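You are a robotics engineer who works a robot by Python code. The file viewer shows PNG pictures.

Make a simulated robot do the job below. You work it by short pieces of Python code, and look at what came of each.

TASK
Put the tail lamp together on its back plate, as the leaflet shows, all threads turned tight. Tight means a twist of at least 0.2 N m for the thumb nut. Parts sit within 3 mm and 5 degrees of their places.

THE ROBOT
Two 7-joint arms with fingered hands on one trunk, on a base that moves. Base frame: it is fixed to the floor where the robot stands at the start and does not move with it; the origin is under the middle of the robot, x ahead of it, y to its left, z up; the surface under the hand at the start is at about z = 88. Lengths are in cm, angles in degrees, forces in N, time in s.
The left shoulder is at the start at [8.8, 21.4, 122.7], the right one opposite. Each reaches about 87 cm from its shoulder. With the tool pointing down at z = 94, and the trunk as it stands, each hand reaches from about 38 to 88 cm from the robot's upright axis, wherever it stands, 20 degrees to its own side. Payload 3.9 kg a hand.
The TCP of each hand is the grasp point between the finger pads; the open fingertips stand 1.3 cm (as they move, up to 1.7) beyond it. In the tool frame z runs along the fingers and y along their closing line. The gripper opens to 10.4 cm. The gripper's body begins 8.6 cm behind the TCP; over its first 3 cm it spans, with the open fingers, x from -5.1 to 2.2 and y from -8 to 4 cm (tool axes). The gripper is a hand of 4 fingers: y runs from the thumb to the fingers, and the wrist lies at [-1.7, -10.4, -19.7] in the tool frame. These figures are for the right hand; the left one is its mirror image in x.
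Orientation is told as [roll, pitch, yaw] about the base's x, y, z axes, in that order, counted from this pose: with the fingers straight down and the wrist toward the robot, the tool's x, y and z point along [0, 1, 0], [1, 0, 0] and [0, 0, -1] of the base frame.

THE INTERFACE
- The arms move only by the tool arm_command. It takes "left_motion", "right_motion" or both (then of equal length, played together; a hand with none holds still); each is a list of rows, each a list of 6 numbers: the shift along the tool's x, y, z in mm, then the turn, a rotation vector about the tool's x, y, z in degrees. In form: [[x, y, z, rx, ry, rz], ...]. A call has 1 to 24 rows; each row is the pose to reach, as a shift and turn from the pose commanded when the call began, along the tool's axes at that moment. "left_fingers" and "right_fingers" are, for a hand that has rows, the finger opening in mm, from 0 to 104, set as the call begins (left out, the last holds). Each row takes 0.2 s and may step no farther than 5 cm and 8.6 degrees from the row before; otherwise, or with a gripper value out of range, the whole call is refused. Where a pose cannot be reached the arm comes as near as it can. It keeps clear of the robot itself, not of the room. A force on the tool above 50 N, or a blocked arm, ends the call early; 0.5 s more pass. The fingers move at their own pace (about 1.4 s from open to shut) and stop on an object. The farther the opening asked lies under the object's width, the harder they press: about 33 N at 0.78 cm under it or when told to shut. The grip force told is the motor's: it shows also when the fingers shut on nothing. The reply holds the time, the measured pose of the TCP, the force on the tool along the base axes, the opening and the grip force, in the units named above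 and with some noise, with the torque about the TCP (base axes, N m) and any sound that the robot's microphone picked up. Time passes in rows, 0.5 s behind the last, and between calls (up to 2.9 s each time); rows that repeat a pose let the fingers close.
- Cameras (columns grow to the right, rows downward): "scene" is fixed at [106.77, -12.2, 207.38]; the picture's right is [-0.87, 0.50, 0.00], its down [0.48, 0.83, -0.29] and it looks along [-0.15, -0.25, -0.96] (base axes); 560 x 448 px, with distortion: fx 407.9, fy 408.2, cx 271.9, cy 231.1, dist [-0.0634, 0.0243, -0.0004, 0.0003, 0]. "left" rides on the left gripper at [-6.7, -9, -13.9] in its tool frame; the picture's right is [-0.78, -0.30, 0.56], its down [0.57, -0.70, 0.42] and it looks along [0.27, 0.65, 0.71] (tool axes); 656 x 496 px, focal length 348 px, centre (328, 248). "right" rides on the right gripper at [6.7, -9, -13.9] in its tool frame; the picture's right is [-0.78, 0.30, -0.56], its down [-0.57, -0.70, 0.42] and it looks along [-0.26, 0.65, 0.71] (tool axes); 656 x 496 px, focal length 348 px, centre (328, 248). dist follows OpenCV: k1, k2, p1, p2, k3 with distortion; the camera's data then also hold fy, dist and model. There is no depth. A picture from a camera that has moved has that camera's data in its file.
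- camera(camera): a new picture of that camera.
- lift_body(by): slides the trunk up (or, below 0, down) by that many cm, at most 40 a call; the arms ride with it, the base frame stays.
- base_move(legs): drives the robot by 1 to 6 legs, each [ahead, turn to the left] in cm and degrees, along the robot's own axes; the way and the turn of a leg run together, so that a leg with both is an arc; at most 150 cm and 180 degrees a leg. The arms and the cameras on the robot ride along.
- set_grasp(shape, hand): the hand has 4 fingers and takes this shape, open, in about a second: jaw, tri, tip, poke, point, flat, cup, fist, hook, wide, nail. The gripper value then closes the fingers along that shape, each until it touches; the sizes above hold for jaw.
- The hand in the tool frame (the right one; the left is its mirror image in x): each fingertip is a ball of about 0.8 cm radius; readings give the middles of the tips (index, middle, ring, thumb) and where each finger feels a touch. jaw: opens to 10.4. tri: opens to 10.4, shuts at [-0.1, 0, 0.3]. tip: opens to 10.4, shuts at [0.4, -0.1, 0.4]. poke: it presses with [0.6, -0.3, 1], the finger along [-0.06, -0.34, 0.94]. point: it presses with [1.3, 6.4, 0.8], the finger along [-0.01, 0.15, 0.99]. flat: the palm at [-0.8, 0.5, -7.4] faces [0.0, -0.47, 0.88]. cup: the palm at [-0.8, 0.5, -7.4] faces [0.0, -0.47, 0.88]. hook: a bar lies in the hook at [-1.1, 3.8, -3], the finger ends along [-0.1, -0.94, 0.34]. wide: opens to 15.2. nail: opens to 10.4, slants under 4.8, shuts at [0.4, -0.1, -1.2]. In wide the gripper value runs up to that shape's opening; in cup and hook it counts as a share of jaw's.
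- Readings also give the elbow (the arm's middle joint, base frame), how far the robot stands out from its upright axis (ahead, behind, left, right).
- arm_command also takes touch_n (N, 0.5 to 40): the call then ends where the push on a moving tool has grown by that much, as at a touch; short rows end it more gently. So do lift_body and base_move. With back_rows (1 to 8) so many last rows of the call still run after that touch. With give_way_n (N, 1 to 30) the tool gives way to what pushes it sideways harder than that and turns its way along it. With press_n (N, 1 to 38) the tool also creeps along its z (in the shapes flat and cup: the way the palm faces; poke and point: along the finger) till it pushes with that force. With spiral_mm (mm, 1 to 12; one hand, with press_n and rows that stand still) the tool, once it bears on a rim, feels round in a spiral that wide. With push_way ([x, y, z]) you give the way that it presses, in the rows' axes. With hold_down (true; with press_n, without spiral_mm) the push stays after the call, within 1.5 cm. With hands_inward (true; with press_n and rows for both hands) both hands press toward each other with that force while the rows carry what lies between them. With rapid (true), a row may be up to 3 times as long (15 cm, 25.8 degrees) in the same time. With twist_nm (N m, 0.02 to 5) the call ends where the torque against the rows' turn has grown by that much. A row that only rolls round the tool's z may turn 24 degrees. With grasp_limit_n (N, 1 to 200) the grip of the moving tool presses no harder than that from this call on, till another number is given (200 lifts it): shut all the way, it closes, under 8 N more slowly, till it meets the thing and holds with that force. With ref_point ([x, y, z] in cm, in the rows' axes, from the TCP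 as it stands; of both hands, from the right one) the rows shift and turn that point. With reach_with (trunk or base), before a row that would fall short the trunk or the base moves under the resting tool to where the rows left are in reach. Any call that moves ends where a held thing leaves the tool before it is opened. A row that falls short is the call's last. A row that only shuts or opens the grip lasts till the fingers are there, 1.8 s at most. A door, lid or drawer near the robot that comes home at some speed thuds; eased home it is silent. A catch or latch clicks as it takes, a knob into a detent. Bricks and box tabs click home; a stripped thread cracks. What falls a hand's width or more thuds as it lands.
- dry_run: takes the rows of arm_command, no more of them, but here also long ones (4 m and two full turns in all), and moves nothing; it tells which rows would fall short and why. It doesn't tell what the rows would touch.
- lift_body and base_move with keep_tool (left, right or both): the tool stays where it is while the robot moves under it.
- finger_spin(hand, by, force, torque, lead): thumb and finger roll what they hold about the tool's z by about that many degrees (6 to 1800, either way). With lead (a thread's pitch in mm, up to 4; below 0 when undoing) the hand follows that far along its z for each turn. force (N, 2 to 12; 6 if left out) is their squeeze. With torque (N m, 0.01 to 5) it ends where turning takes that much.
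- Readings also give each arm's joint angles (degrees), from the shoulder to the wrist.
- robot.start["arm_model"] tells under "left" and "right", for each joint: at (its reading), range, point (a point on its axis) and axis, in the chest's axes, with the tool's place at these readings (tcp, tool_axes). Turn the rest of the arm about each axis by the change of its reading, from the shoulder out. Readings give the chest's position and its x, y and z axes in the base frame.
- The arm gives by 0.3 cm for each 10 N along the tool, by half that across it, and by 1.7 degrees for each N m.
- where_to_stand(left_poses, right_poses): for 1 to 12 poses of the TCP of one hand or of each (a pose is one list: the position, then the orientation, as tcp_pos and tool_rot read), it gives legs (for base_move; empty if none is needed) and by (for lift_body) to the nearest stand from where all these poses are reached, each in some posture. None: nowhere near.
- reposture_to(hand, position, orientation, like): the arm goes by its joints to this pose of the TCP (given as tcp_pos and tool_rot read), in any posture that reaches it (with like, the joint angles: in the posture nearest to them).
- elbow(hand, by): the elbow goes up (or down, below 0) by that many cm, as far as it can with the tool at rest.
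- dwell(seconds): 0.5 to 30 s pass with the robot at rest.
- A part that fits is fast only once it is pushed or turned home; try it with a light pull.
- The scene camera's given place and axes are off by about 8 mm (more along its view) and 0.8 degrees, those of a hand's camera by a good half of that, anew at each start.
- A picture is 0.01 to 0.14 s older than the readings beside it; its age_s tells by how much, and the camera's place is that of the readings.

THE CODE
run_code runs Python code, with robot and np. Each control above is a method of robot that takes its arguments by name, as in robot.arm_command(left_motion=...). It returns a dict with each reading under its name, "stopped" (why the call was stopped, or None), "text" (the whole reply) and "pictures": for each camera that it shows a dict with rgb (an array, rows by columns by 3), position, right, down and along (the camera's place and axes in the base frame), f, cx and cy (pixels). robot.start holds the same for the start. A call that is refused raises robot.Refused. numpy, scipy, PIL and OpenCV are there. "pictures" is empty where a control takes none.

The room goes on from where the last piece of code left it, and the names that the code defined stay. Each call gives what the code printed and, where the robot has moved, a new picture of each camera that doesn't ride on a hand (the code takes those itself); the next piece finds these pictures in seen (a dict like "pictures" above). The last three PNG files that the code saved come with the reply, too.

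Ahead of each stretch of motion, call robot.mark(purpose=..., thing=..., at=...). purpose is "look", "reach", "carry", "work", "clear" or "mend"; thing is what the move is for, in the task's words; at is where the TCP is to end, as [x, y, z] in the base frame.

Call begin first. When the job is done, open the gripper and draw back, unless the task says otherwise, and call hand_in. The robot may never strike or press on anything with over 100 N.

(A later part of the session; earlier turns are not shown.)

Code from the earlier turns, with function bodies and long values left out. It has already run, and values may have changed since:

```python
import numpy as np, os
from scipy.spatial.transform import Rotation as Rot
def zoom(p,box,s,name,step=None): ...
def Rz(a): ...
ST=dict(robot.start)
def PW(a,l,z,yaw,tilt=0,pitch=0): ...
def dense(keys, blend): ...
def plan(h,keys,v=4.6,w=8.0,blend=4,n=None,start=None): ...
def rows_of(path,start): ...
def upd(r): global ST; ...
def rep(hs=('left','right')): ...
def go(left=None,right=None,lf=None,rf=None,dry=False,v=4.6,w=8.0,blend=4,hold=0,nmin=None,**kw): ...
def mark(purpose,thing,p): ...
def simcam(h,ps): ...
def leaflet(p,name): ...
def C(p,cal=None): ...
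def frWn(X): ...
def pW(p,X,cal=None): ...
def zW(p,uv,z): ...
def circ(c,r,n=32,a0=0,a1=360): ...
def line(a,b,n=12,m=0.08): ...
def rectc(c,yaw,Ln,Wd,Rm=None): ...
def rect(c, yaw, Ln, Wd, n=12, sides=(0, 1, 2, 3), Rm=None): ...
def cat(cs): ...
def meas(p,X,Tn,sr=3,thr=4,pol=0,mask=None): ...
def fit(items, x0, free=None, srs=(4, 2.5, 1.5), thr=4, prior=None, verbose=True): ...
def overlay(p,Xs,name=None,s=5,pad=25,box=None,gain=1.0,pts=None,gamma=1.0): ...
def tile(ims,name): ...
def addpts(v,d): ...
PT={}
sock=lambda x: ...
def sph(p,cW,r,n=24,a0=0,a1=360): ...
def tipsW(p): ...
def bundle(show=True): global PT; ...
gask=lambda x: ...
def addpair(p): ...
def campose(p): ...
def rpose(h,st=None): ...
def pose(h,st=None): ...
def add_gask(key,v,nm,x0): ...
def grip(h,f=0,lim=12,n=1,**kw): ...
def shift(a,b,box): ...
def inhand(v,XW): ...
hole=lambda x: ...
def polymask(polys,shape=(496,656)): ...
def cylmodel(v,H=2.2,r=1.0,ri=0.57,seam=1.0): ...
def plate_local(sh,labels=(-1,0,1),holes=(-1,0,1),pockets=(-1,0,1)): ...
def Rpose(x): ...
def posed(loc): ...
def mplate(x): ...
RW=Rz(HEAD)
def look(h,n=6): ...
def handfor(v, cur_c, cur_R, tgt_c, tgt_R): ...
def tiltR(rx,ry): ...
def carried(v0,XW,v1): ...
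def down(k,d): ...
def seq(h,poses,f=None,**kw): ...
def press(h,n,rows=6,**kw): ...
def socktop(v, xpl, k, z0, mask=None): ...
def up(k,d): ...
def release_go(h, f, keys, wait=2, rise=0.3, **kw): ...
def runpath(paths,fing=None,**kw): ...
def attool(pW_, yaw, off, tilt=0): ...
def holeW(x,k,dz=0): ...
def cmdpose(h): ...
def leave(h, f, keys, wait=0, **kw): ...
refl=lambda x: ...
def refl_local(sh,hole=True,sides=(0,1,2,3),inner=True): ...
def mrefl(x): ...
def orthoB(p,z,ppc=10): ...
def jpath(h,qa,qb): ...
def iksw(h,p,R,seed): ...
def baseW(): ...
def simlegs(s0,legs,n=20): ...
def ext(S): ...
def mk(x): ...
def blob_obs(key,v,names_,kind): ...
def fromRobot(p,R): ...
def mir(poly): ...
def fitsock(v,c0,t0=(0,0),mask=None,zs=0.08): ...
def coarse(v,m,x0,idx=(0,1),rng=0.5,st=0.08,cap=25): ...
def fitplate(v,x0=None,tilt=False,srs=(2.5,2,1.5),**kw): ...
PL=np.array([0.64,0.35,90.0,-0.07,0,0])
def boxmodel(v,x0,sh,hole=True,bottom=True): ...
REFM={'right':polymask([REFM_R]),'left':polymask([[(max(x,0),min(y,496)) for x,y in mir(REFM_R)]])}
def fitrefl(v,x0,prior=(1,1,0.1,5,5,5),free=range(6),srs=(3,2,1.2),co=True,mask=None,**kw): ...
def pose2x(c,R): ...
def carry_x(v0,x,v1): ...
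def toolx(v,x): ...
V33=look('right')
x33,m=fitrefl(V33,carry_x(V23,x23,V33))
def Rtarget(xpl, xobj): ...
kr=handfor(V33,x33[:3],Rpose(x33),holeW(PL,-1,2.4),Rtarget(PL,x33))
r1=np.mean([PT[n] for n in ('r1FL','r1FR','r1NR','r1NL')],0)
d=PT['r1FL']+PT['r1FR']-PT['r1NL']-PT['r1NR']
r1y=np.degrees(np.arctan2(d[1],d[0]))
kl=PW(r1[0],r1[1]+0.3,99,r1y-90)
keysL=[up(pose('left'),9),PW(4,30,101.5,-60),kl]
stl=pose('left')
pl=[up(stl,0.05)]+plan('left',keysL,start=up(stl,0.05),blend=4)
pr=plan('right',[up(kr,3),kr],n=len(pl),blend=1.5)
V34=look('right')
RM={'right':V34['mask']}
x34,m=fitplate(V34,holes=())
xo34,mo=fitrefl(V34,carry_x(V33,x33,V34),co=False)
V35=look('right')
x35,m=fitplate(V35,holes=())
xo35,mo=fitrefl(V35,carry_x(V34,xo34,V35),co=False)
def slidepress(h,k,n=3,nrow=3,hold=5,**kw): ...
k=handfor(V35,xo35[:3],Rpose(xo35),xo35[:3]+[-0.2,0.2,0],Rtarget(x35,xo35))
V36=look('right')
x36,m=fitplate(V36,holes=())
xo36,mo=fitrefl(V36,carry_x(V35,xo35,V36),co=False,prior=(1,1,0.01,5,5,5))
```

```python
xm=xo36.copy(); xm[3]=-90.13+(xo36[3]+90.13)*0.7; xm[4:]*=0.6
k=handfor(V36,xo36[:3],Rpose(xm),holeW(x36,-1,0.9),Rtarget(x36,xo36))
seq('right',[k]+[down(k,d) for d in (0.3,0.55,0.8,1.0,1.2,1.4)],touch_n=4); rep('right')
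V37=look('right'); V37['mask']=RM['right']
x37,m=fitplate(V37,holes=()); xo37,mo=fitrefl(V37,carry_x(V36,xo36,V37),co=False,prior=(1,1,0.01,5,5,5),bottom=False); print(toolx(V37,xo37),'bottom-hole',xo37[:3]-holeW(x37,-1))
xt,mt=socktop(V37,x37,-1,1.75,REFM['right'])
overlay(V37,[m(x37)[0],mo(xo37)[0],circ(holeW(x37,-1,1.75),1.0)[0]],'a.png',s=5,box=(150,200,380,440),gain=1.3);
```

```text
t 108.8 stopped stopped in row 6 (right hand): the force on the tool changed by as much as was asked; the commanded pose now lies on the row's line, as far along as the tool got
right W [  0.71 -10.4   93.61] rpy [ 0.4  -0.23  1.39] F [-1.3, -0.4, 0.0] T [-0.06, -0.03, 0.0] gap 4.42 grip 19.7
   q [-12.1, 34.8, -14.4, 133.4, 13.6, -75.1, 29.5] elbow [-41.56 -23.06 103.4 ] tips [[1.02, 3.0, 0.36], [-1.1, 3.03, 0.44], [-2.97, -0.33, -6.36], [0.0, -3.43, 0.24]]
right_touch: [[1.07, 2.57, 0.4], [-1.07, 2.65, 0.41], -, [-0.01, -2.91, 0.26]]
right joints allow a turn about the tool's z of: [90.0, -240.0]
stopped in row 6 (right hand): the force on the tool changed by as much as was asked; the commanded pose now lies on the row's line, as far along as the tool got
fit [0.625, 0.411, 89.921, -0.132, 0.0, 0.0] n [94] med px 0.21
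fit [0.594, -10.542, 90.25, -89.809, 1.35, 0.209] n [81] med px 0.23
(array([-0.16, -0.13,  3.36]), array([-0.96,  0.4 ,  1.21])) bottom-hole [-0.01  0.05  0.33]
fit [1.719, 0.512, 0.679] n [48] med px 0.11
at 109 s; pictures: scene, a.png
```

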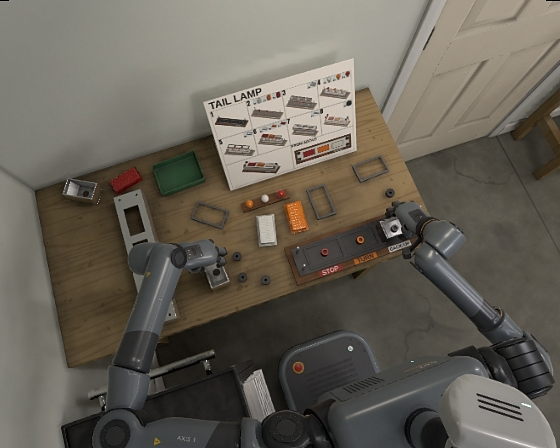

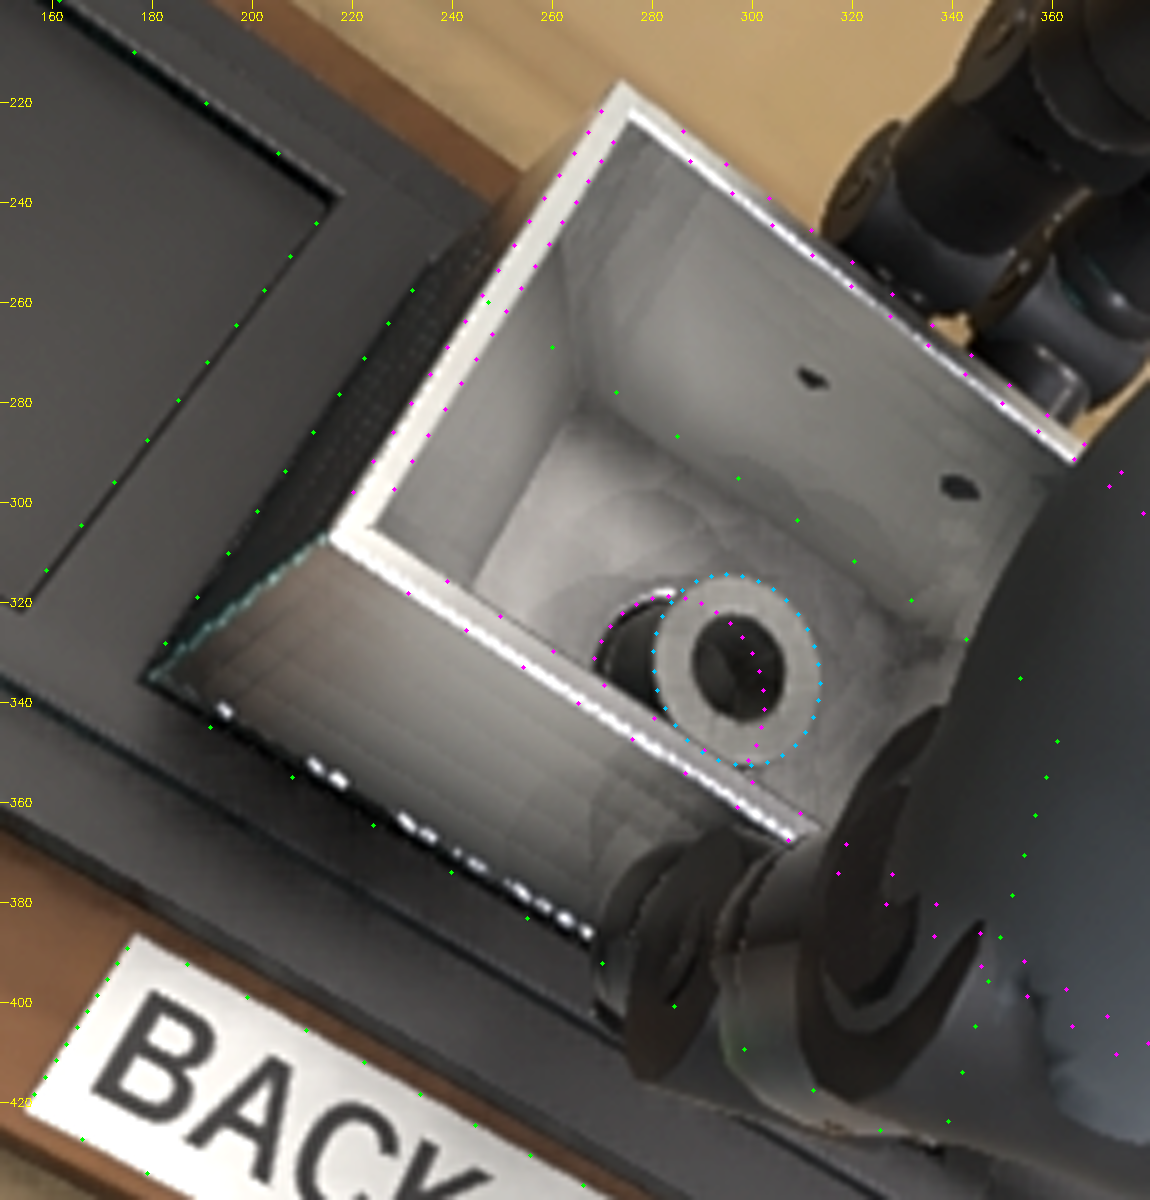

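```python
k=handfor(V37,xo37[:3],Rpose(np.r_[xo37[:3],xo37[3]+0.35,xo37[4:]*0.5]),xo37[:3]+[-0.12,0,0],Rtarget(x37,xo37))
slidepress('right',k,n=4,hold=2); rep('right')
V38=look('right'); V38['mask']=RM['right']
x38,m=fitplate(V38,holes=()); xo38,mo=fitrefl(V38,carry_x(V37,xo37,V38),co=False,prior=(1,1,0.01,5,5,5),bottom=False); print(toolx(V38,xo38),'bottom-hole',xo38[:3]-holeW(x38,-1))
zoom(V38,(150,200,380,440),5,'a.png',step=20);
```

```text
t 110.3 stopped None
right W [  0.61 -10.57  93.57] rpy [-0.19 -0.39  0.88] F [-2.7, -1.4, 2.7] T [-0.09, -0.01, -0.02] gap 4.37 grip 19.0
   q [-12.3, 34.6, -14.9, 133.5, 12.1, -75.3, 30.1] elbow [-41.36 -23.15 103.4 ] tips [[0.97, 3.07, 0.41], [-1.11, 3.15, 0.39], [-2.97, -0.33, -6.36], [-0.12, -3.23, 0.31]]
left_mean force: [0.13, 0.24, 0.07]
right_mean force: [-3.08, -2.3, 2.47]
right_touch: [[0.95, 2.75, 0.45], [-1.08, 2.54, 0.39], -, [-0.08, -2.77, 0.31]]
right joints allow a turn about the tool's z of: [90.0, -240.0]
fit [0.59, 0.249, 89.941, -0.069, 0.0, 0.0] n [92] med px 0.18
fit [0.574, -10.723, 90.206, -89.976, 1.791, -0.058] n [81] med px 0.19
(array([-0.15, -0.06,  3.36]), array([-1.98,  0.3 ,  0.87])) bottom-hole [-0.    0.03  0.26]
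at 110 s; pictures: scene, a.png
```

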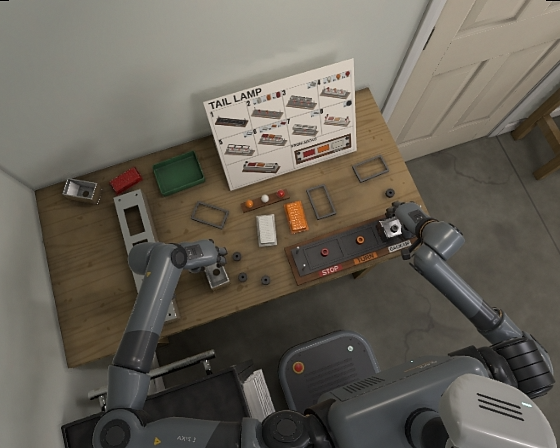

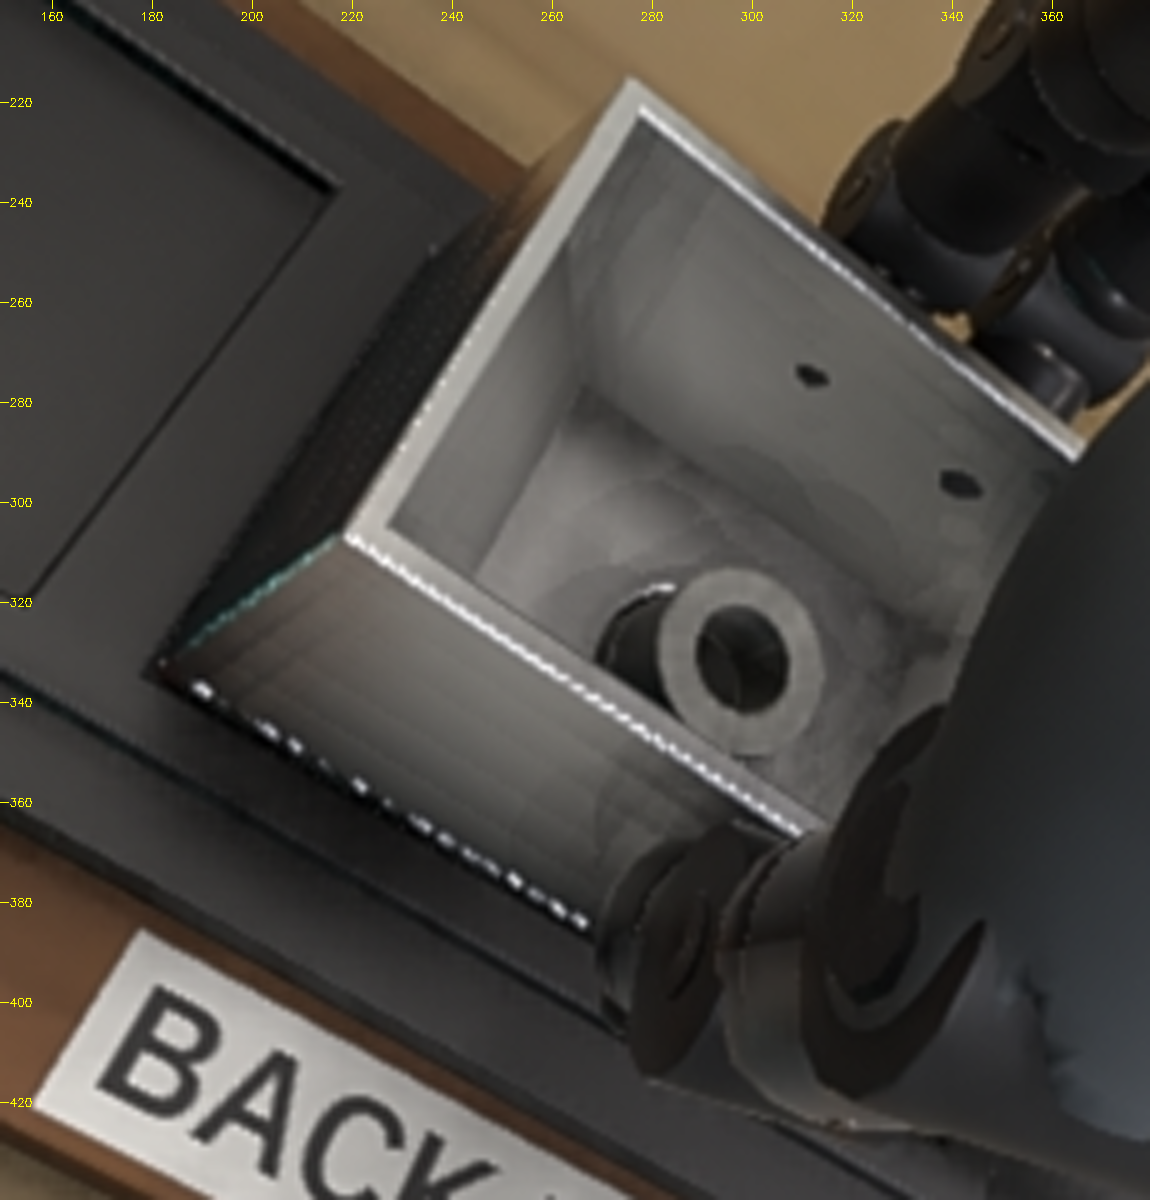

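```python
def FW(h,key='_wrist_force'):
    F=np.array(ST.get(h+'_mean force') or ST[h+key]); Tq=np.array(ST[h+'_ft_torque']); return RW.T@F,RW.T@Tq
st=pose('right'); k=(st[0]+RW@[0.1,-0.22,0],st[1])
slidepress('right',k,n=4,nrow=2,hold=3); rep('right'); print(FW('right'))
V39=look('right'); V39['mask']=RM['right']
x39,m=fitplate(V39,holes=()); xo39,mo=fitrefl(V39,carry_x(V38,xo38,V39),co=False,prior=(1,1,0.01,5,5,5),bottom=False); print(toolx(V39,xo39),'bottom-hole',xo39[:3]-holeW(x39,-1))
zoom(V39,(150,200,380,440),5,'a.png',step=20);
```

```text
t 111.8 stopped None
right W [  0.5  -10.51  93.47] rpy [-0.14 -0.23  0.96] F [1.5, -2.9, 3.6] T [-0.01, 0.03, 0.06] gap 4.39 grip 20.2
   q [-12.4, 34.7, -14.8, 133.2, 12.4, -74.8, 29.8] elbow [-41.88 -23.2  103.14] tips [[0.97, 3.07, 0.41], [-1.03, 3.03, 0.41], [-2.97, -0.33, -6.36], [-0.05, -3.28, 0.26]]
left_mean force: [0.19, -0.1, -0.13]
right_mean force: [0.45, -1.89, 2.75]
right_touch: [[1.04, 2.61, 0.37], [-1.04, 2.61, 0.47], -, [-0.03, -2.85, 0.36]]
right joints allow a turn about the tool's z of: [90.0, -240.0]
(array([1.77, 0.8 , 2.75]), array([-0.03, -0.02,  0.06]))
fit [0.477, 0.369, 90.056, -0.158, 0.0, 0.0] n [91] med px 0.18
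fit [0.515, -10.751, 90.067, -89.862, 1.979, -0.58] n [66] med px 0.33
(array([-0.24, -0.  ,  3.4 ]), array([-2.11, -0.39,  0.82])) bottom-hole [ 0.07 -0.12  0.01]
at 112 s; pictures: scene, a.png
```

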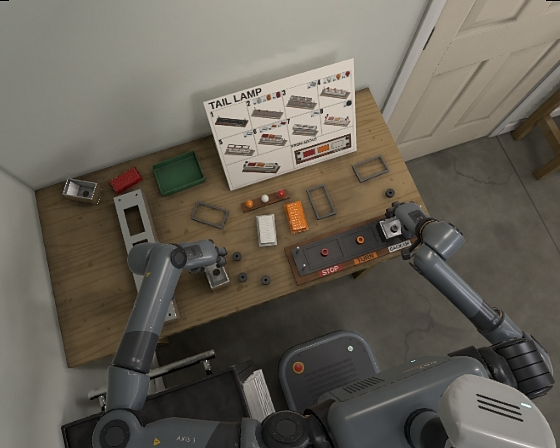

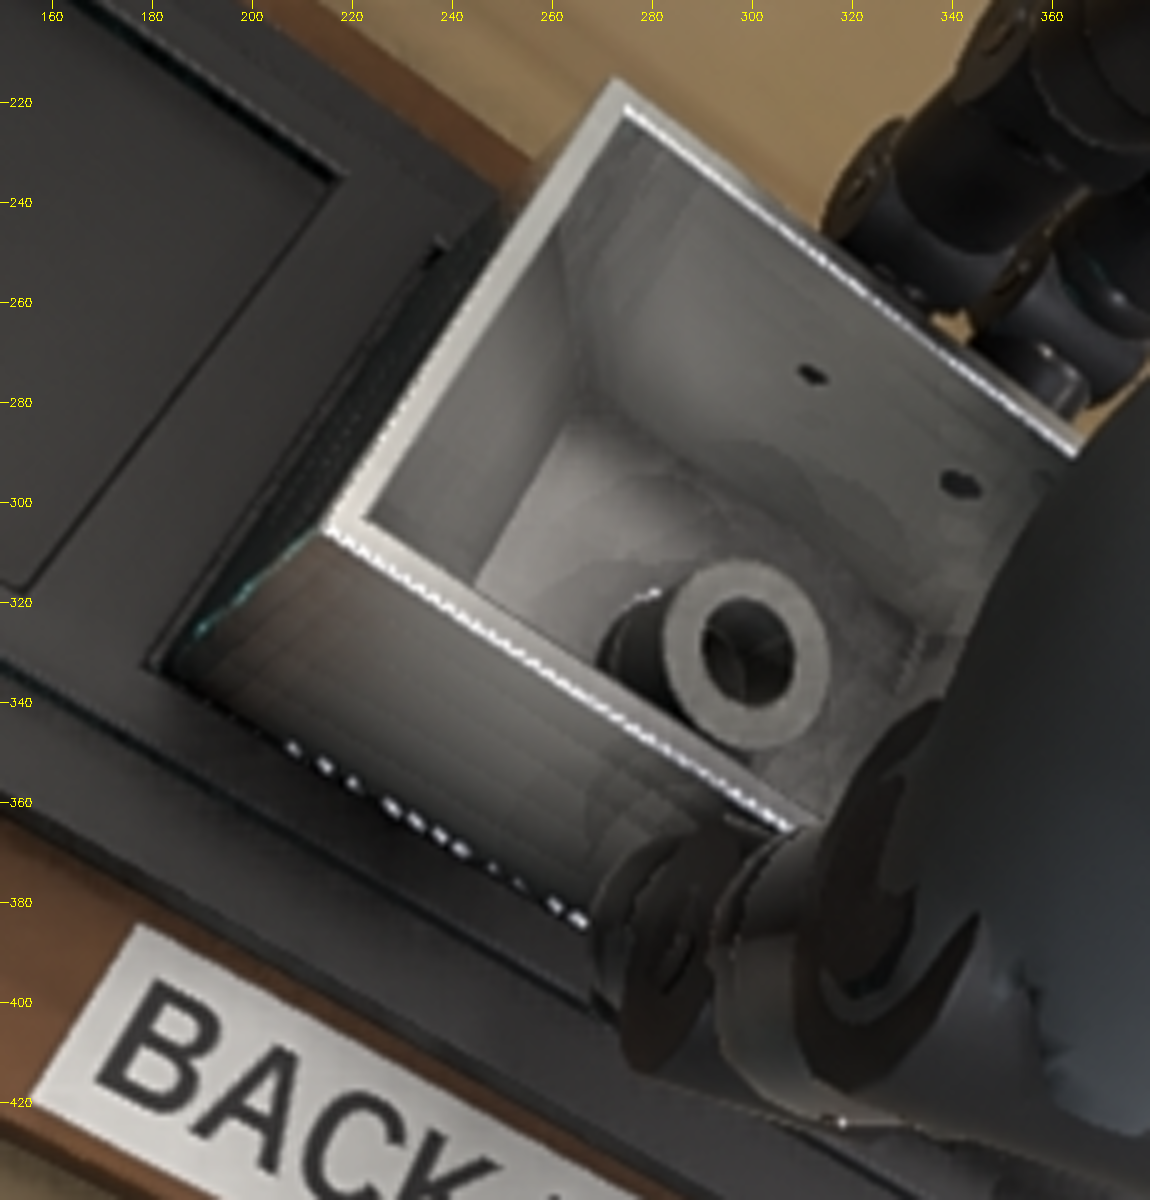

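```python
st=pose('right'); k=(st[0]+RW@[0.05,0.05,0],st[1])
mark('work','reflector',down(k,0.1))
slidepress('right',k,n=12,nrow=1,hold=4); rep('right'); print(FW('right'))
V40=look('right'); V40['mask']=RM['right']
x40,m=fitplate(V40,holes=()); xo40,mo=fitrefl(V40,np.r_[holeW(x40,-1),-90.1,0,0],co=False,prior=(1,1,0.1,5,5,5),bottom=False); print(toolx(V40,xo40),'bottom-hole',xo40[:3]-holeW(x40,-1))
overlay(V40,[m(x40)[0],mo(xo40)[0]],'a.png',s=5,box=(150,200,380,440),gain=1.3);
```

```text
t 113.3 stopped None
right W [  0.65 -10.53  93.24] rpy [-0.09 -0.44  0.95] F [-0.2, 0.9, 10.4] T [-0.01, -0.02, 0.03] gap 4.46 grip 20.2
   q [-12.2, 34.6, -15.0, 132.8, 12.2, -74.7, 29.9] elbow [-41.41 -23.03 103.51] tips [[0.97, 3.07, 0.41], [-1.03, 3.03, 0.41], [-2.97, -0.33, -6.36], [-0.05, -3.28, 0.26]]
left_mean force: [0.08, -0.19, 0.0]
right_mean force: [0.34, -0.14, 10.32]
right_touch: [[1.0, 2.63, 0.37], [-1.04, 2.61, 0.38], -, [0.03, -2.82, 0.35]]
right joints allow a turn about the tool's z of: [90.0, -240.0]
(array([ 0.07,  0.36, 10.32]), array([ 0.02, -0.01,  0.03]))
fit [0.607, 0.338, 89.881, -0.133, 0.0, 0.0] n [91] med px 0.20
fit [0.57, -10.746, 89.888, -90.435, -0.267, 0.321] n [75] med px 0.26
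(array([-0.21, -0.1 ,  3.35]), array([0.17, 0.76, 1.39])) bottom-hole [-0.01 -0.08  0.01]
at 113 s; pictures: scene, a.png
```

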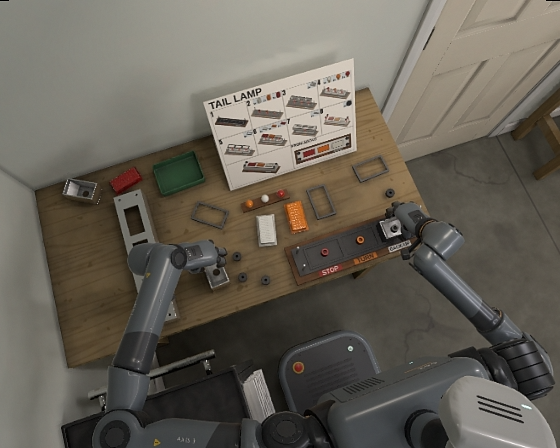

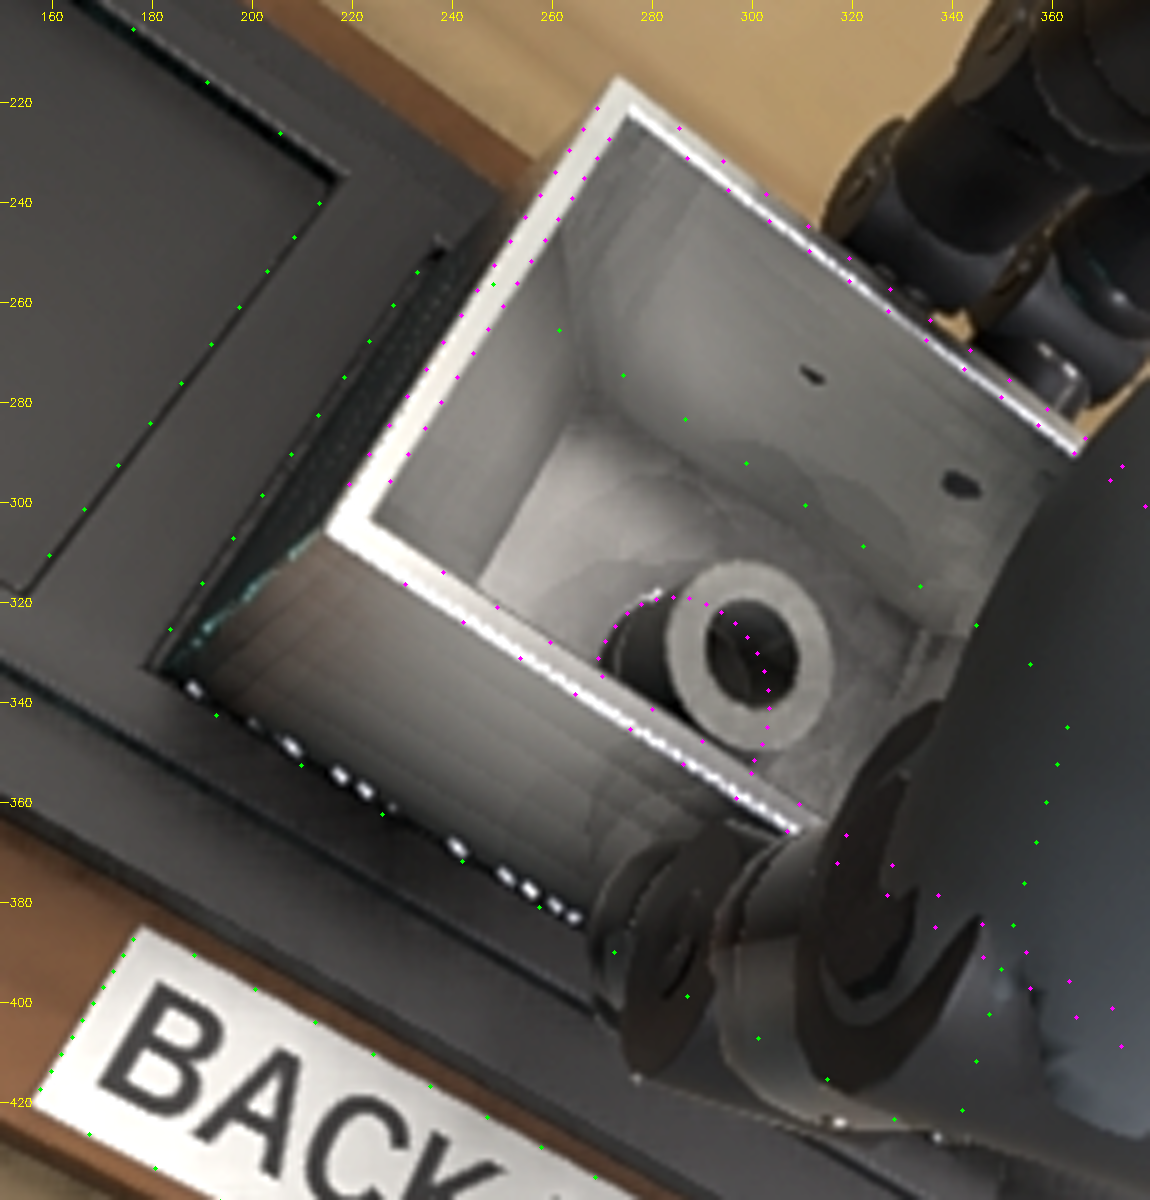

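```python
press('right',22,5,grasp_limit_n=30); rep('right'); print(FW('right'))
V41=look('right'); V41['mask']=RM['right']
x41,m=fitplate(V41,holes=()); xo41,mo=fitrefl(V41,np.r_[holeW(x41,-1),-90.1,0,0],co=False,prior=(1,1,0.1,5,5,5),bottom=False); print(toolx(V41,xo41),'bottom-hole',xo41[:3]-holeW(x41,-1))
```

```text
t 114.5 stopped None
right W [  0.63 -10.58  93.33] rpy [-0.4  -0.81  0.74] F [-2.2, 1.4, 21.9] T [0.15, -0.06, -0.06] gap 4.27 grip 30.0
   q [-12.3, 34.5, -15.2, 132.6, 11.7, -74.2, 30.0] elbow [-41.36 -23.1  103.38] tips [[1.03, 3.02, 0.39], [-1.03, 3.03, 0.41], [-2.97, -0.33, -6.36], [-0.05, -3.28, 0.26]]
left_mean force: [0.11, -0.02, 0.48]
right_mean force: [-0.56, 1.01, 18.69]
right_touch: [[0.94, 2.56, 0.44], [-1.05, 2.64, 0.44], -, [-0.14, -2.79, 0.34]]
right joints allow a turn about the tool's z of: [90.0, -240.0]
(array([-0.89, -0.74, 18.69]), array([ 0.03,  0.16, -0.06]))
fit [0.613, 0.239, 90.036, -0.144, 0.0, 0.0] n [91] med px 0.20
fit [0.468, -10.791, 90.012, -90.453, 0.198, 1.419] n [82] med px 0.34
(array([-0.19, -0.21,  3.32]), array([-0.62,  2.23,  1.2 ])) bottom-hole [-0.12 -0.03 -0.02]
at 115 s; pictures: scene
```

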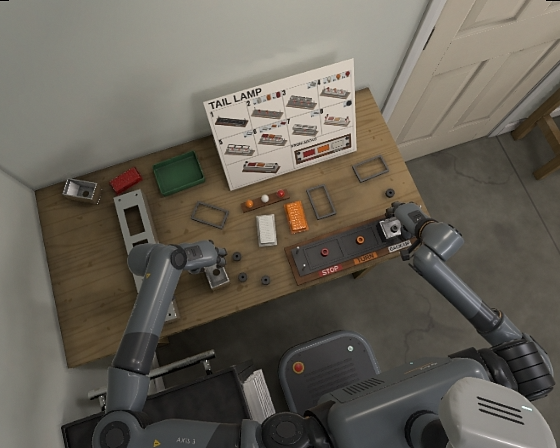

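```python
V42=look('left')
HOV_L=polymask([[(0,240),(200,168),(235,185),(290,215),(345,265),(345,295),(315,318),(300,335),(322,355),(350,355),(365,385),(350,415),(250,435),(0,496)]])
xr1,mo=fitrefl(V42,[r1[0],r1[1],88,r1y,0,0],free=[0,1,3],mask=HOV_L)
overlay(V42,[mo(xr1)[0]],'a.png',s=2,box=(0,0,656,496),gain=1.3);
```

```text
fit [5.932, 42.874, 88.0, 4.413, 0.0, 0.0] n [147] med px 0.24
at 115 s; pictures: a.png
```

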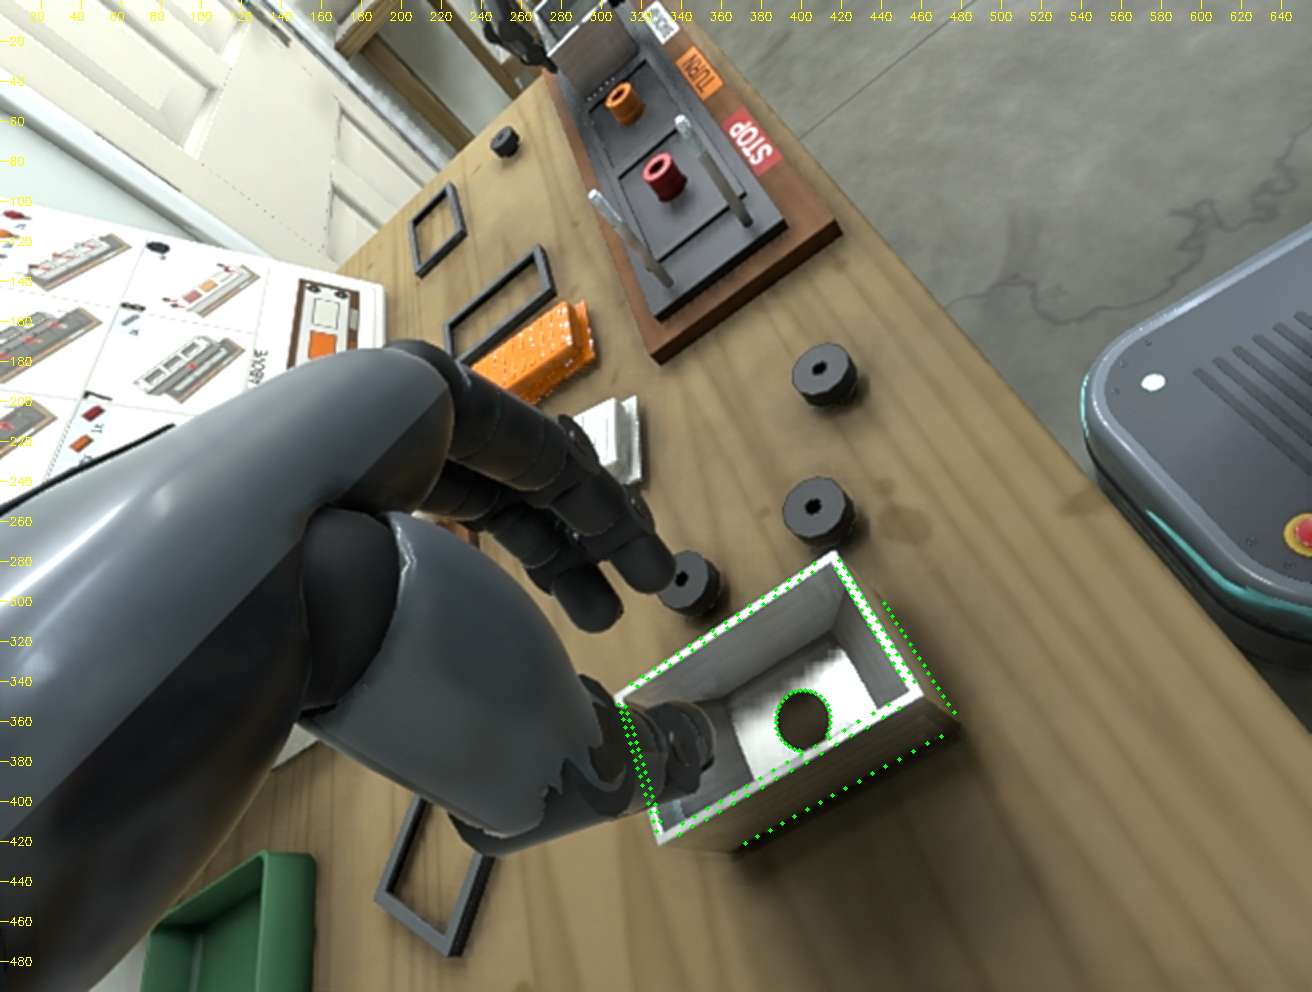

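```python
def leavepath(h,keys,wait=1,**kw):
    st=pose(h); off=st[0]-cmdpose(h)[0]
    return [(p+off,R) for p,R in [st]*wait+plan(h,keys,start=st,**kw)]
COMP=0.06
pr=leavepath('right',[up(pose('right'),8),PW(5,-19,107,15)],wait=2,blend=3)
kl=attool([xr1[0],xr1[1],91.45],xr1[3]-90,[0,0.05,0])
pl=plan('left',[up(kl,3),kl],n=len(pr),blend=1)
mark('reach','reflector',kl)
runpath({'left':pl,'right':pr},{'left':74,'right':68}); rep()
grip('left',0,18); rep('left')
V43=look('left'); x43,mo=fitrefl(V43,xr1,prior=(1,1,0.02,5,0.3,0.3)); print(toolx(V43,x43))
overlay(V43,[mo(x43)[0]],'a.png',s=5,box=(250,200,490,440),gain=1.3);
```

```text
t 117.3 stopped None
left W [ 6.11 42.82 91.32] rpy [ -0.12   0.06 -85.53] F [-0.3, 0.1, -0.7] T [0.01, 0.03, -0.01] gap 7.26 grip 0.0
   q [39.8, 75.4, -53.8, 99.1, 114.9, -57.7, -68.8] elbow [-24.42  63.21 123.43] tips [[-1.12, 4.49, 0.45], [1.08, 4.55, 0.44], [3.02, -0.67, -5.43], [0.04, -4.6, 0.31]]
right W [  5.22 -18.65 107.01] rpy [ 0.3   0.42 15.03] F [-0.2, 1.0, -0.1] T [0.08, -0.01, -0.01] gap 6.91 grip 0.0
   q [4.0, 43.3, 10.0, 128.6, 49.7, -90.5, 8.6] elbow [-33.09 -27.04 107.09] tips [[1.18, 4.03, 0.4], [-1.09, 4.14, 0.37], [-3.02, -0.73, -5.48], [0.04, -4.31, 0.25]]
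left joints allow a turn about the tool's z of: [140.0, -40.0]
right joints allow a turn about the tool's z of: [60.0, -200.0]
t 119.0 stopped None
left W [ 6.13 42.65 91.28] rpy [ -0.15   0.08 -85.58] F [-0.2, 0.7, 0.1] T [0.01, -0.04, -0.01] gap 4.78 grip 18.1
   q [39.7, 75.4, -53.9, 99.2, 114.8, -57.6, -68.7] elbow [-24.42  63.21 123.43] tips [[-1.03, 3.15, 0.38], [1.06, 3.18, 0.42], [2.99, -0.78, -6.01], [0.01, -3.28, 0.36]]
left_mean force: [-0.05, -0.1, 0.2]
left_touch: [[-1.04, 2.59, 0.37], [1.13, 2.76, 0.41], -, [0.05, -2.76, 0.34]]
right_mean force: [-0.19, 0.12, -0.07]
left joints allow a turn about the tool's z of: [140.0, -40.0]
fit [5.969, 42.655, 87.978, 4.177, 0.504, -0.331] n [111] med px 0.19
(array([-0.15, -0.01,  3.3 ]), array([-0.51,  0.4 ,  0.25]))
at 119 s; pictures: scene, a.png
```

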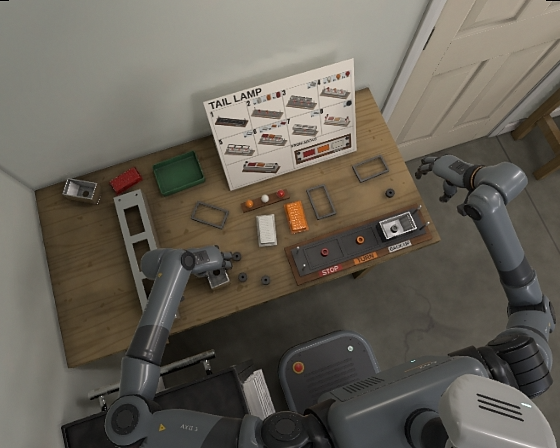

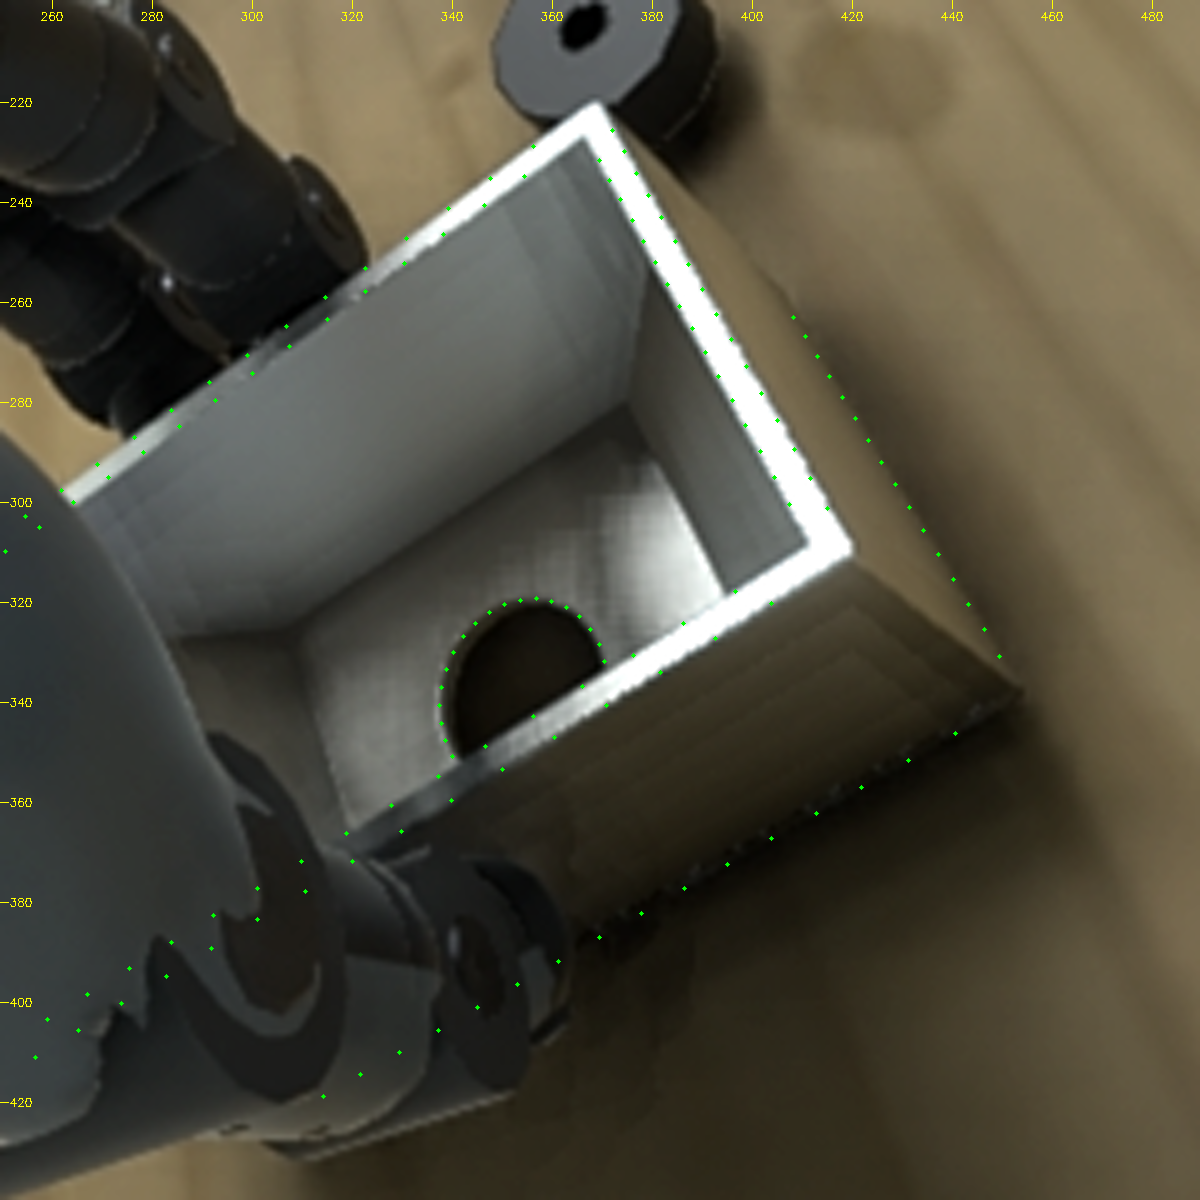

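```python
PLL=np.array([0.7,0.45,89.98,-0.15,0,0])
k=handfor(V43,x43[:3],Rpose(np.r_[x43[:4],0,0]),holeW(PLL,0,2.3),Rz(90-0.15))
keys=[up(pose('left'),11),PW(3,20,103,-40),up(k,5.5),k]
go(left=keys,dry=True)
mark('carry','reflector',down(k,2.3))
go(left=keys,blend=4); rep('left')
RM['left']=polymask([[(max(x,0),min(y,496)) for x,y in mir([(175,340),(225,250),(270,210),(310,245),(350,200),(412,160),(445,154),(656,240),(656,496),(560,496),(480,365),(400,440),(262,430),(262,395)])]])
V44=look('left'); V44['mask']=RM['left']
x44,m=fitplate(V44,x0=PLL,holes=(),pockets=(0,)); xo44,mo=fitrefl(V44,carry_x(V43,x43,V44),co=False,prior=(1,1,0.01,5,5,5)); print(toolx(V44,xo44),'bottom-hole',xo44[:3]-holeW(x44,0))
overlay(V44,[m(x44)[0],mo(xo44)[0],circ(holeW(x44,0,1.75),1.0)[0]],'a.png',s=3,box=(200,100,656,496),gain=1.3);
```

```text
15 rows: every row is in reach
left fingertips at the last pose, as now bent (base frame): [[69.1, -29.6, 95.3], [71.2, -30.1, 95.2], [73.8, -26.6, 101.5], [71.3, -23.5, 95.3]]
t 122.5 stopped None
left W [ 0.79  0.91 95.7 ] rpy [-0.03 -0.11 -0.06] F [-0.8, 0.5, -0.7] T [0.01, -0.04, -0.01] gap 4.63 grip 17.9
   q [59.3, 14.8, -80.8, 104.4, 22.0, -95.2, 98.1] elbow [-11.65  37.25 113.57] tips [[-1.03, 3.15, 0.38], [1.06, 3.18, 0.42], [2.97, -0.39, -6.38], [0.01, -3.28, 0.36]]
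left_touch: [[-0.93, 2.58, 0.46], [1.05, 2.6, 0.4], -, [-0.11, -2.79, 0.28]]
left joints allow a turn about the tool's z of: [210.0, -80.0]
fit [0.731, 0.527, 89.893, -0.138, 0.0, 0.0] n [84] med px 0.21
fit [0.755, 0.737, 92.397, 90.144, 0.374, 0.488] n [110] med px 0.20
(array([-0.17, -0.04,  3.3 ]), array([-0.4,  0.6, -0.2])) bottom-hole [0.02 0.21 2.5 ]
at 122 s; pictures: scene, a.png
```

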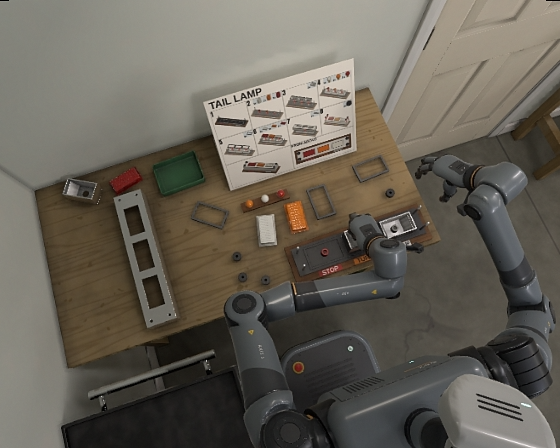

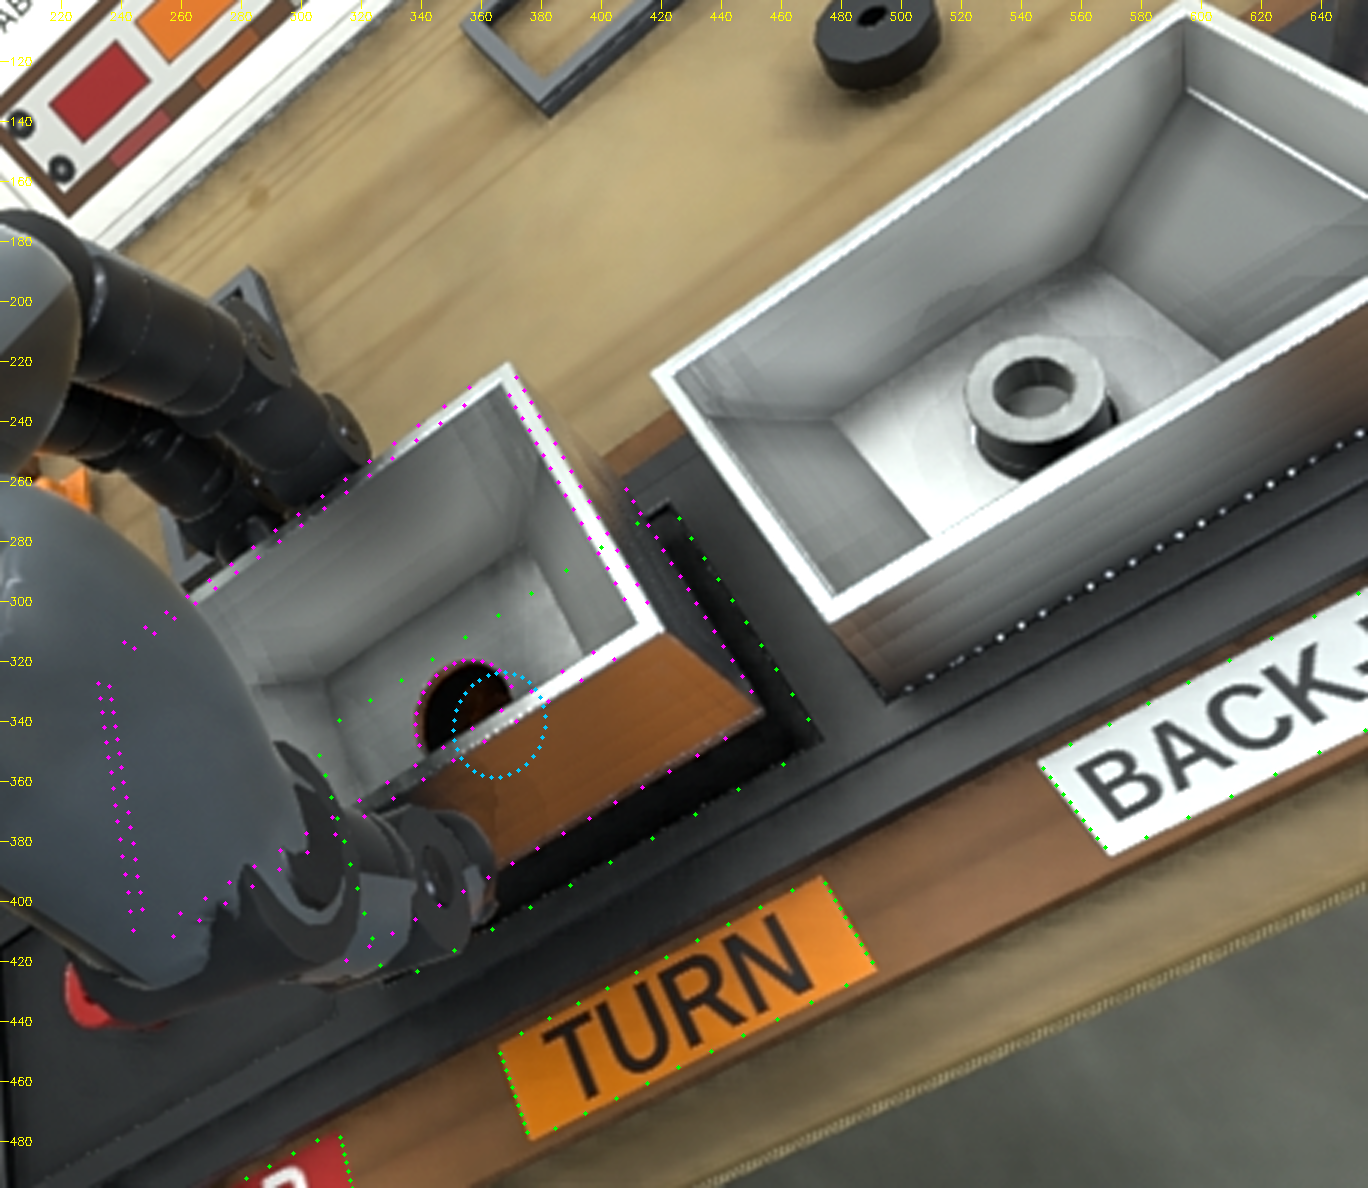

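```python
xm=xo44.copy(); xm[4:]*=0.3
k=handfor(V44,xo44[:3],Rpose(xm),holeW(x44,0,2.1),Rtarget(x44,xo44))
seq('left',[k]+[down(k,d) for d in (0.25,0.55,0.9,1.3,1.6,1.85,2.1,2.3,2.5)],touch_n=3.5); rep('left'); print(FW('left'))
def chk_refl(h,vprev,xprev,kk,pockets,name='a.png',zs=0.01,bottom=True):
    v=look(h); v['mask']=RM[h]
    xp,m=fitplate(v,x0=PLL if h=='left' else PL,holes=(),pockets=pockets); xo,mo=fitrefl(v,carry_x(vprev,xprev,v),co=False,prior=(1,1,zs,5,5,5),bottom=bottom)
    print(toolx(v,xo),'bottom-hole',xo[:3]-holeW(xp,kk),'dyaw %.2f'%((xo[3]-xp[3])%180-90))
    overlay(v,[m(xp)[0],mo(xo)[0],circ(holeW(xp,kk,1.75),1.0)[0]],name,s=5,box=(250,200,490,440) if h=='left' else (150,200,380,440),gain=1.3)
    return v,xp,xo
V45,x45,xo45=chk_refl('left',V44,xo44,0,(0,))
```

```text
t 124.9 stopped stopped in row 10 (left hand): the force on the tool changed by as much as was asked; the commanded pose now lies on the row's line, as far along as the tool got
left W [ 0.7   0.58 93.27] rpy [-0.1  -0.08 -0.18] F [0.6, -0.7, 0.7] T [0.0, 0.0, -0.03] gap 4.63 grip 17.8
   q [57.8, 13.9, -82.9, 101.6, 20.1, -92.6, 98.8] elbow [-12.07  37.06 112.83] tips [[-1.03, 3.15, 0.38], [1.17, 3.08, 0.4], [2.97, -0.39, -6.38], [0.01, -3.28, 0.36]]
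left_touch: [[-1.02, 2.53, 0.42], [1.04, 2.59, 0.35], -, [0.02, -2.73, 0.31]]
left joints allow a turn about the tool's z of: [190.0, -80.0]
stopped in row 10 (left hand): the force on the tool changed by as much as was asked; the commanded pose now lies on the row's line, as far along as the tool got
(array([0.57, 0.72, 0.7 ]), array([ 0.  ,  0.  , -0.03]))
fit [0.686, 0.496, 89.8, -0.145, 0.0, 0.0] n [68] med px 0.20
fit [0.624, 0.329, 89.964, 89.844, -0.679, 0.85] n [101] med px 0.16
(array([-0.25, -0.08,  3.3 ]), array([ 0.59,  0.93, -0.03])) bottom-hole [-0.06 -0.17  0.16] dyaw -0.01
at 125 s; pictures: scene, a.png
```

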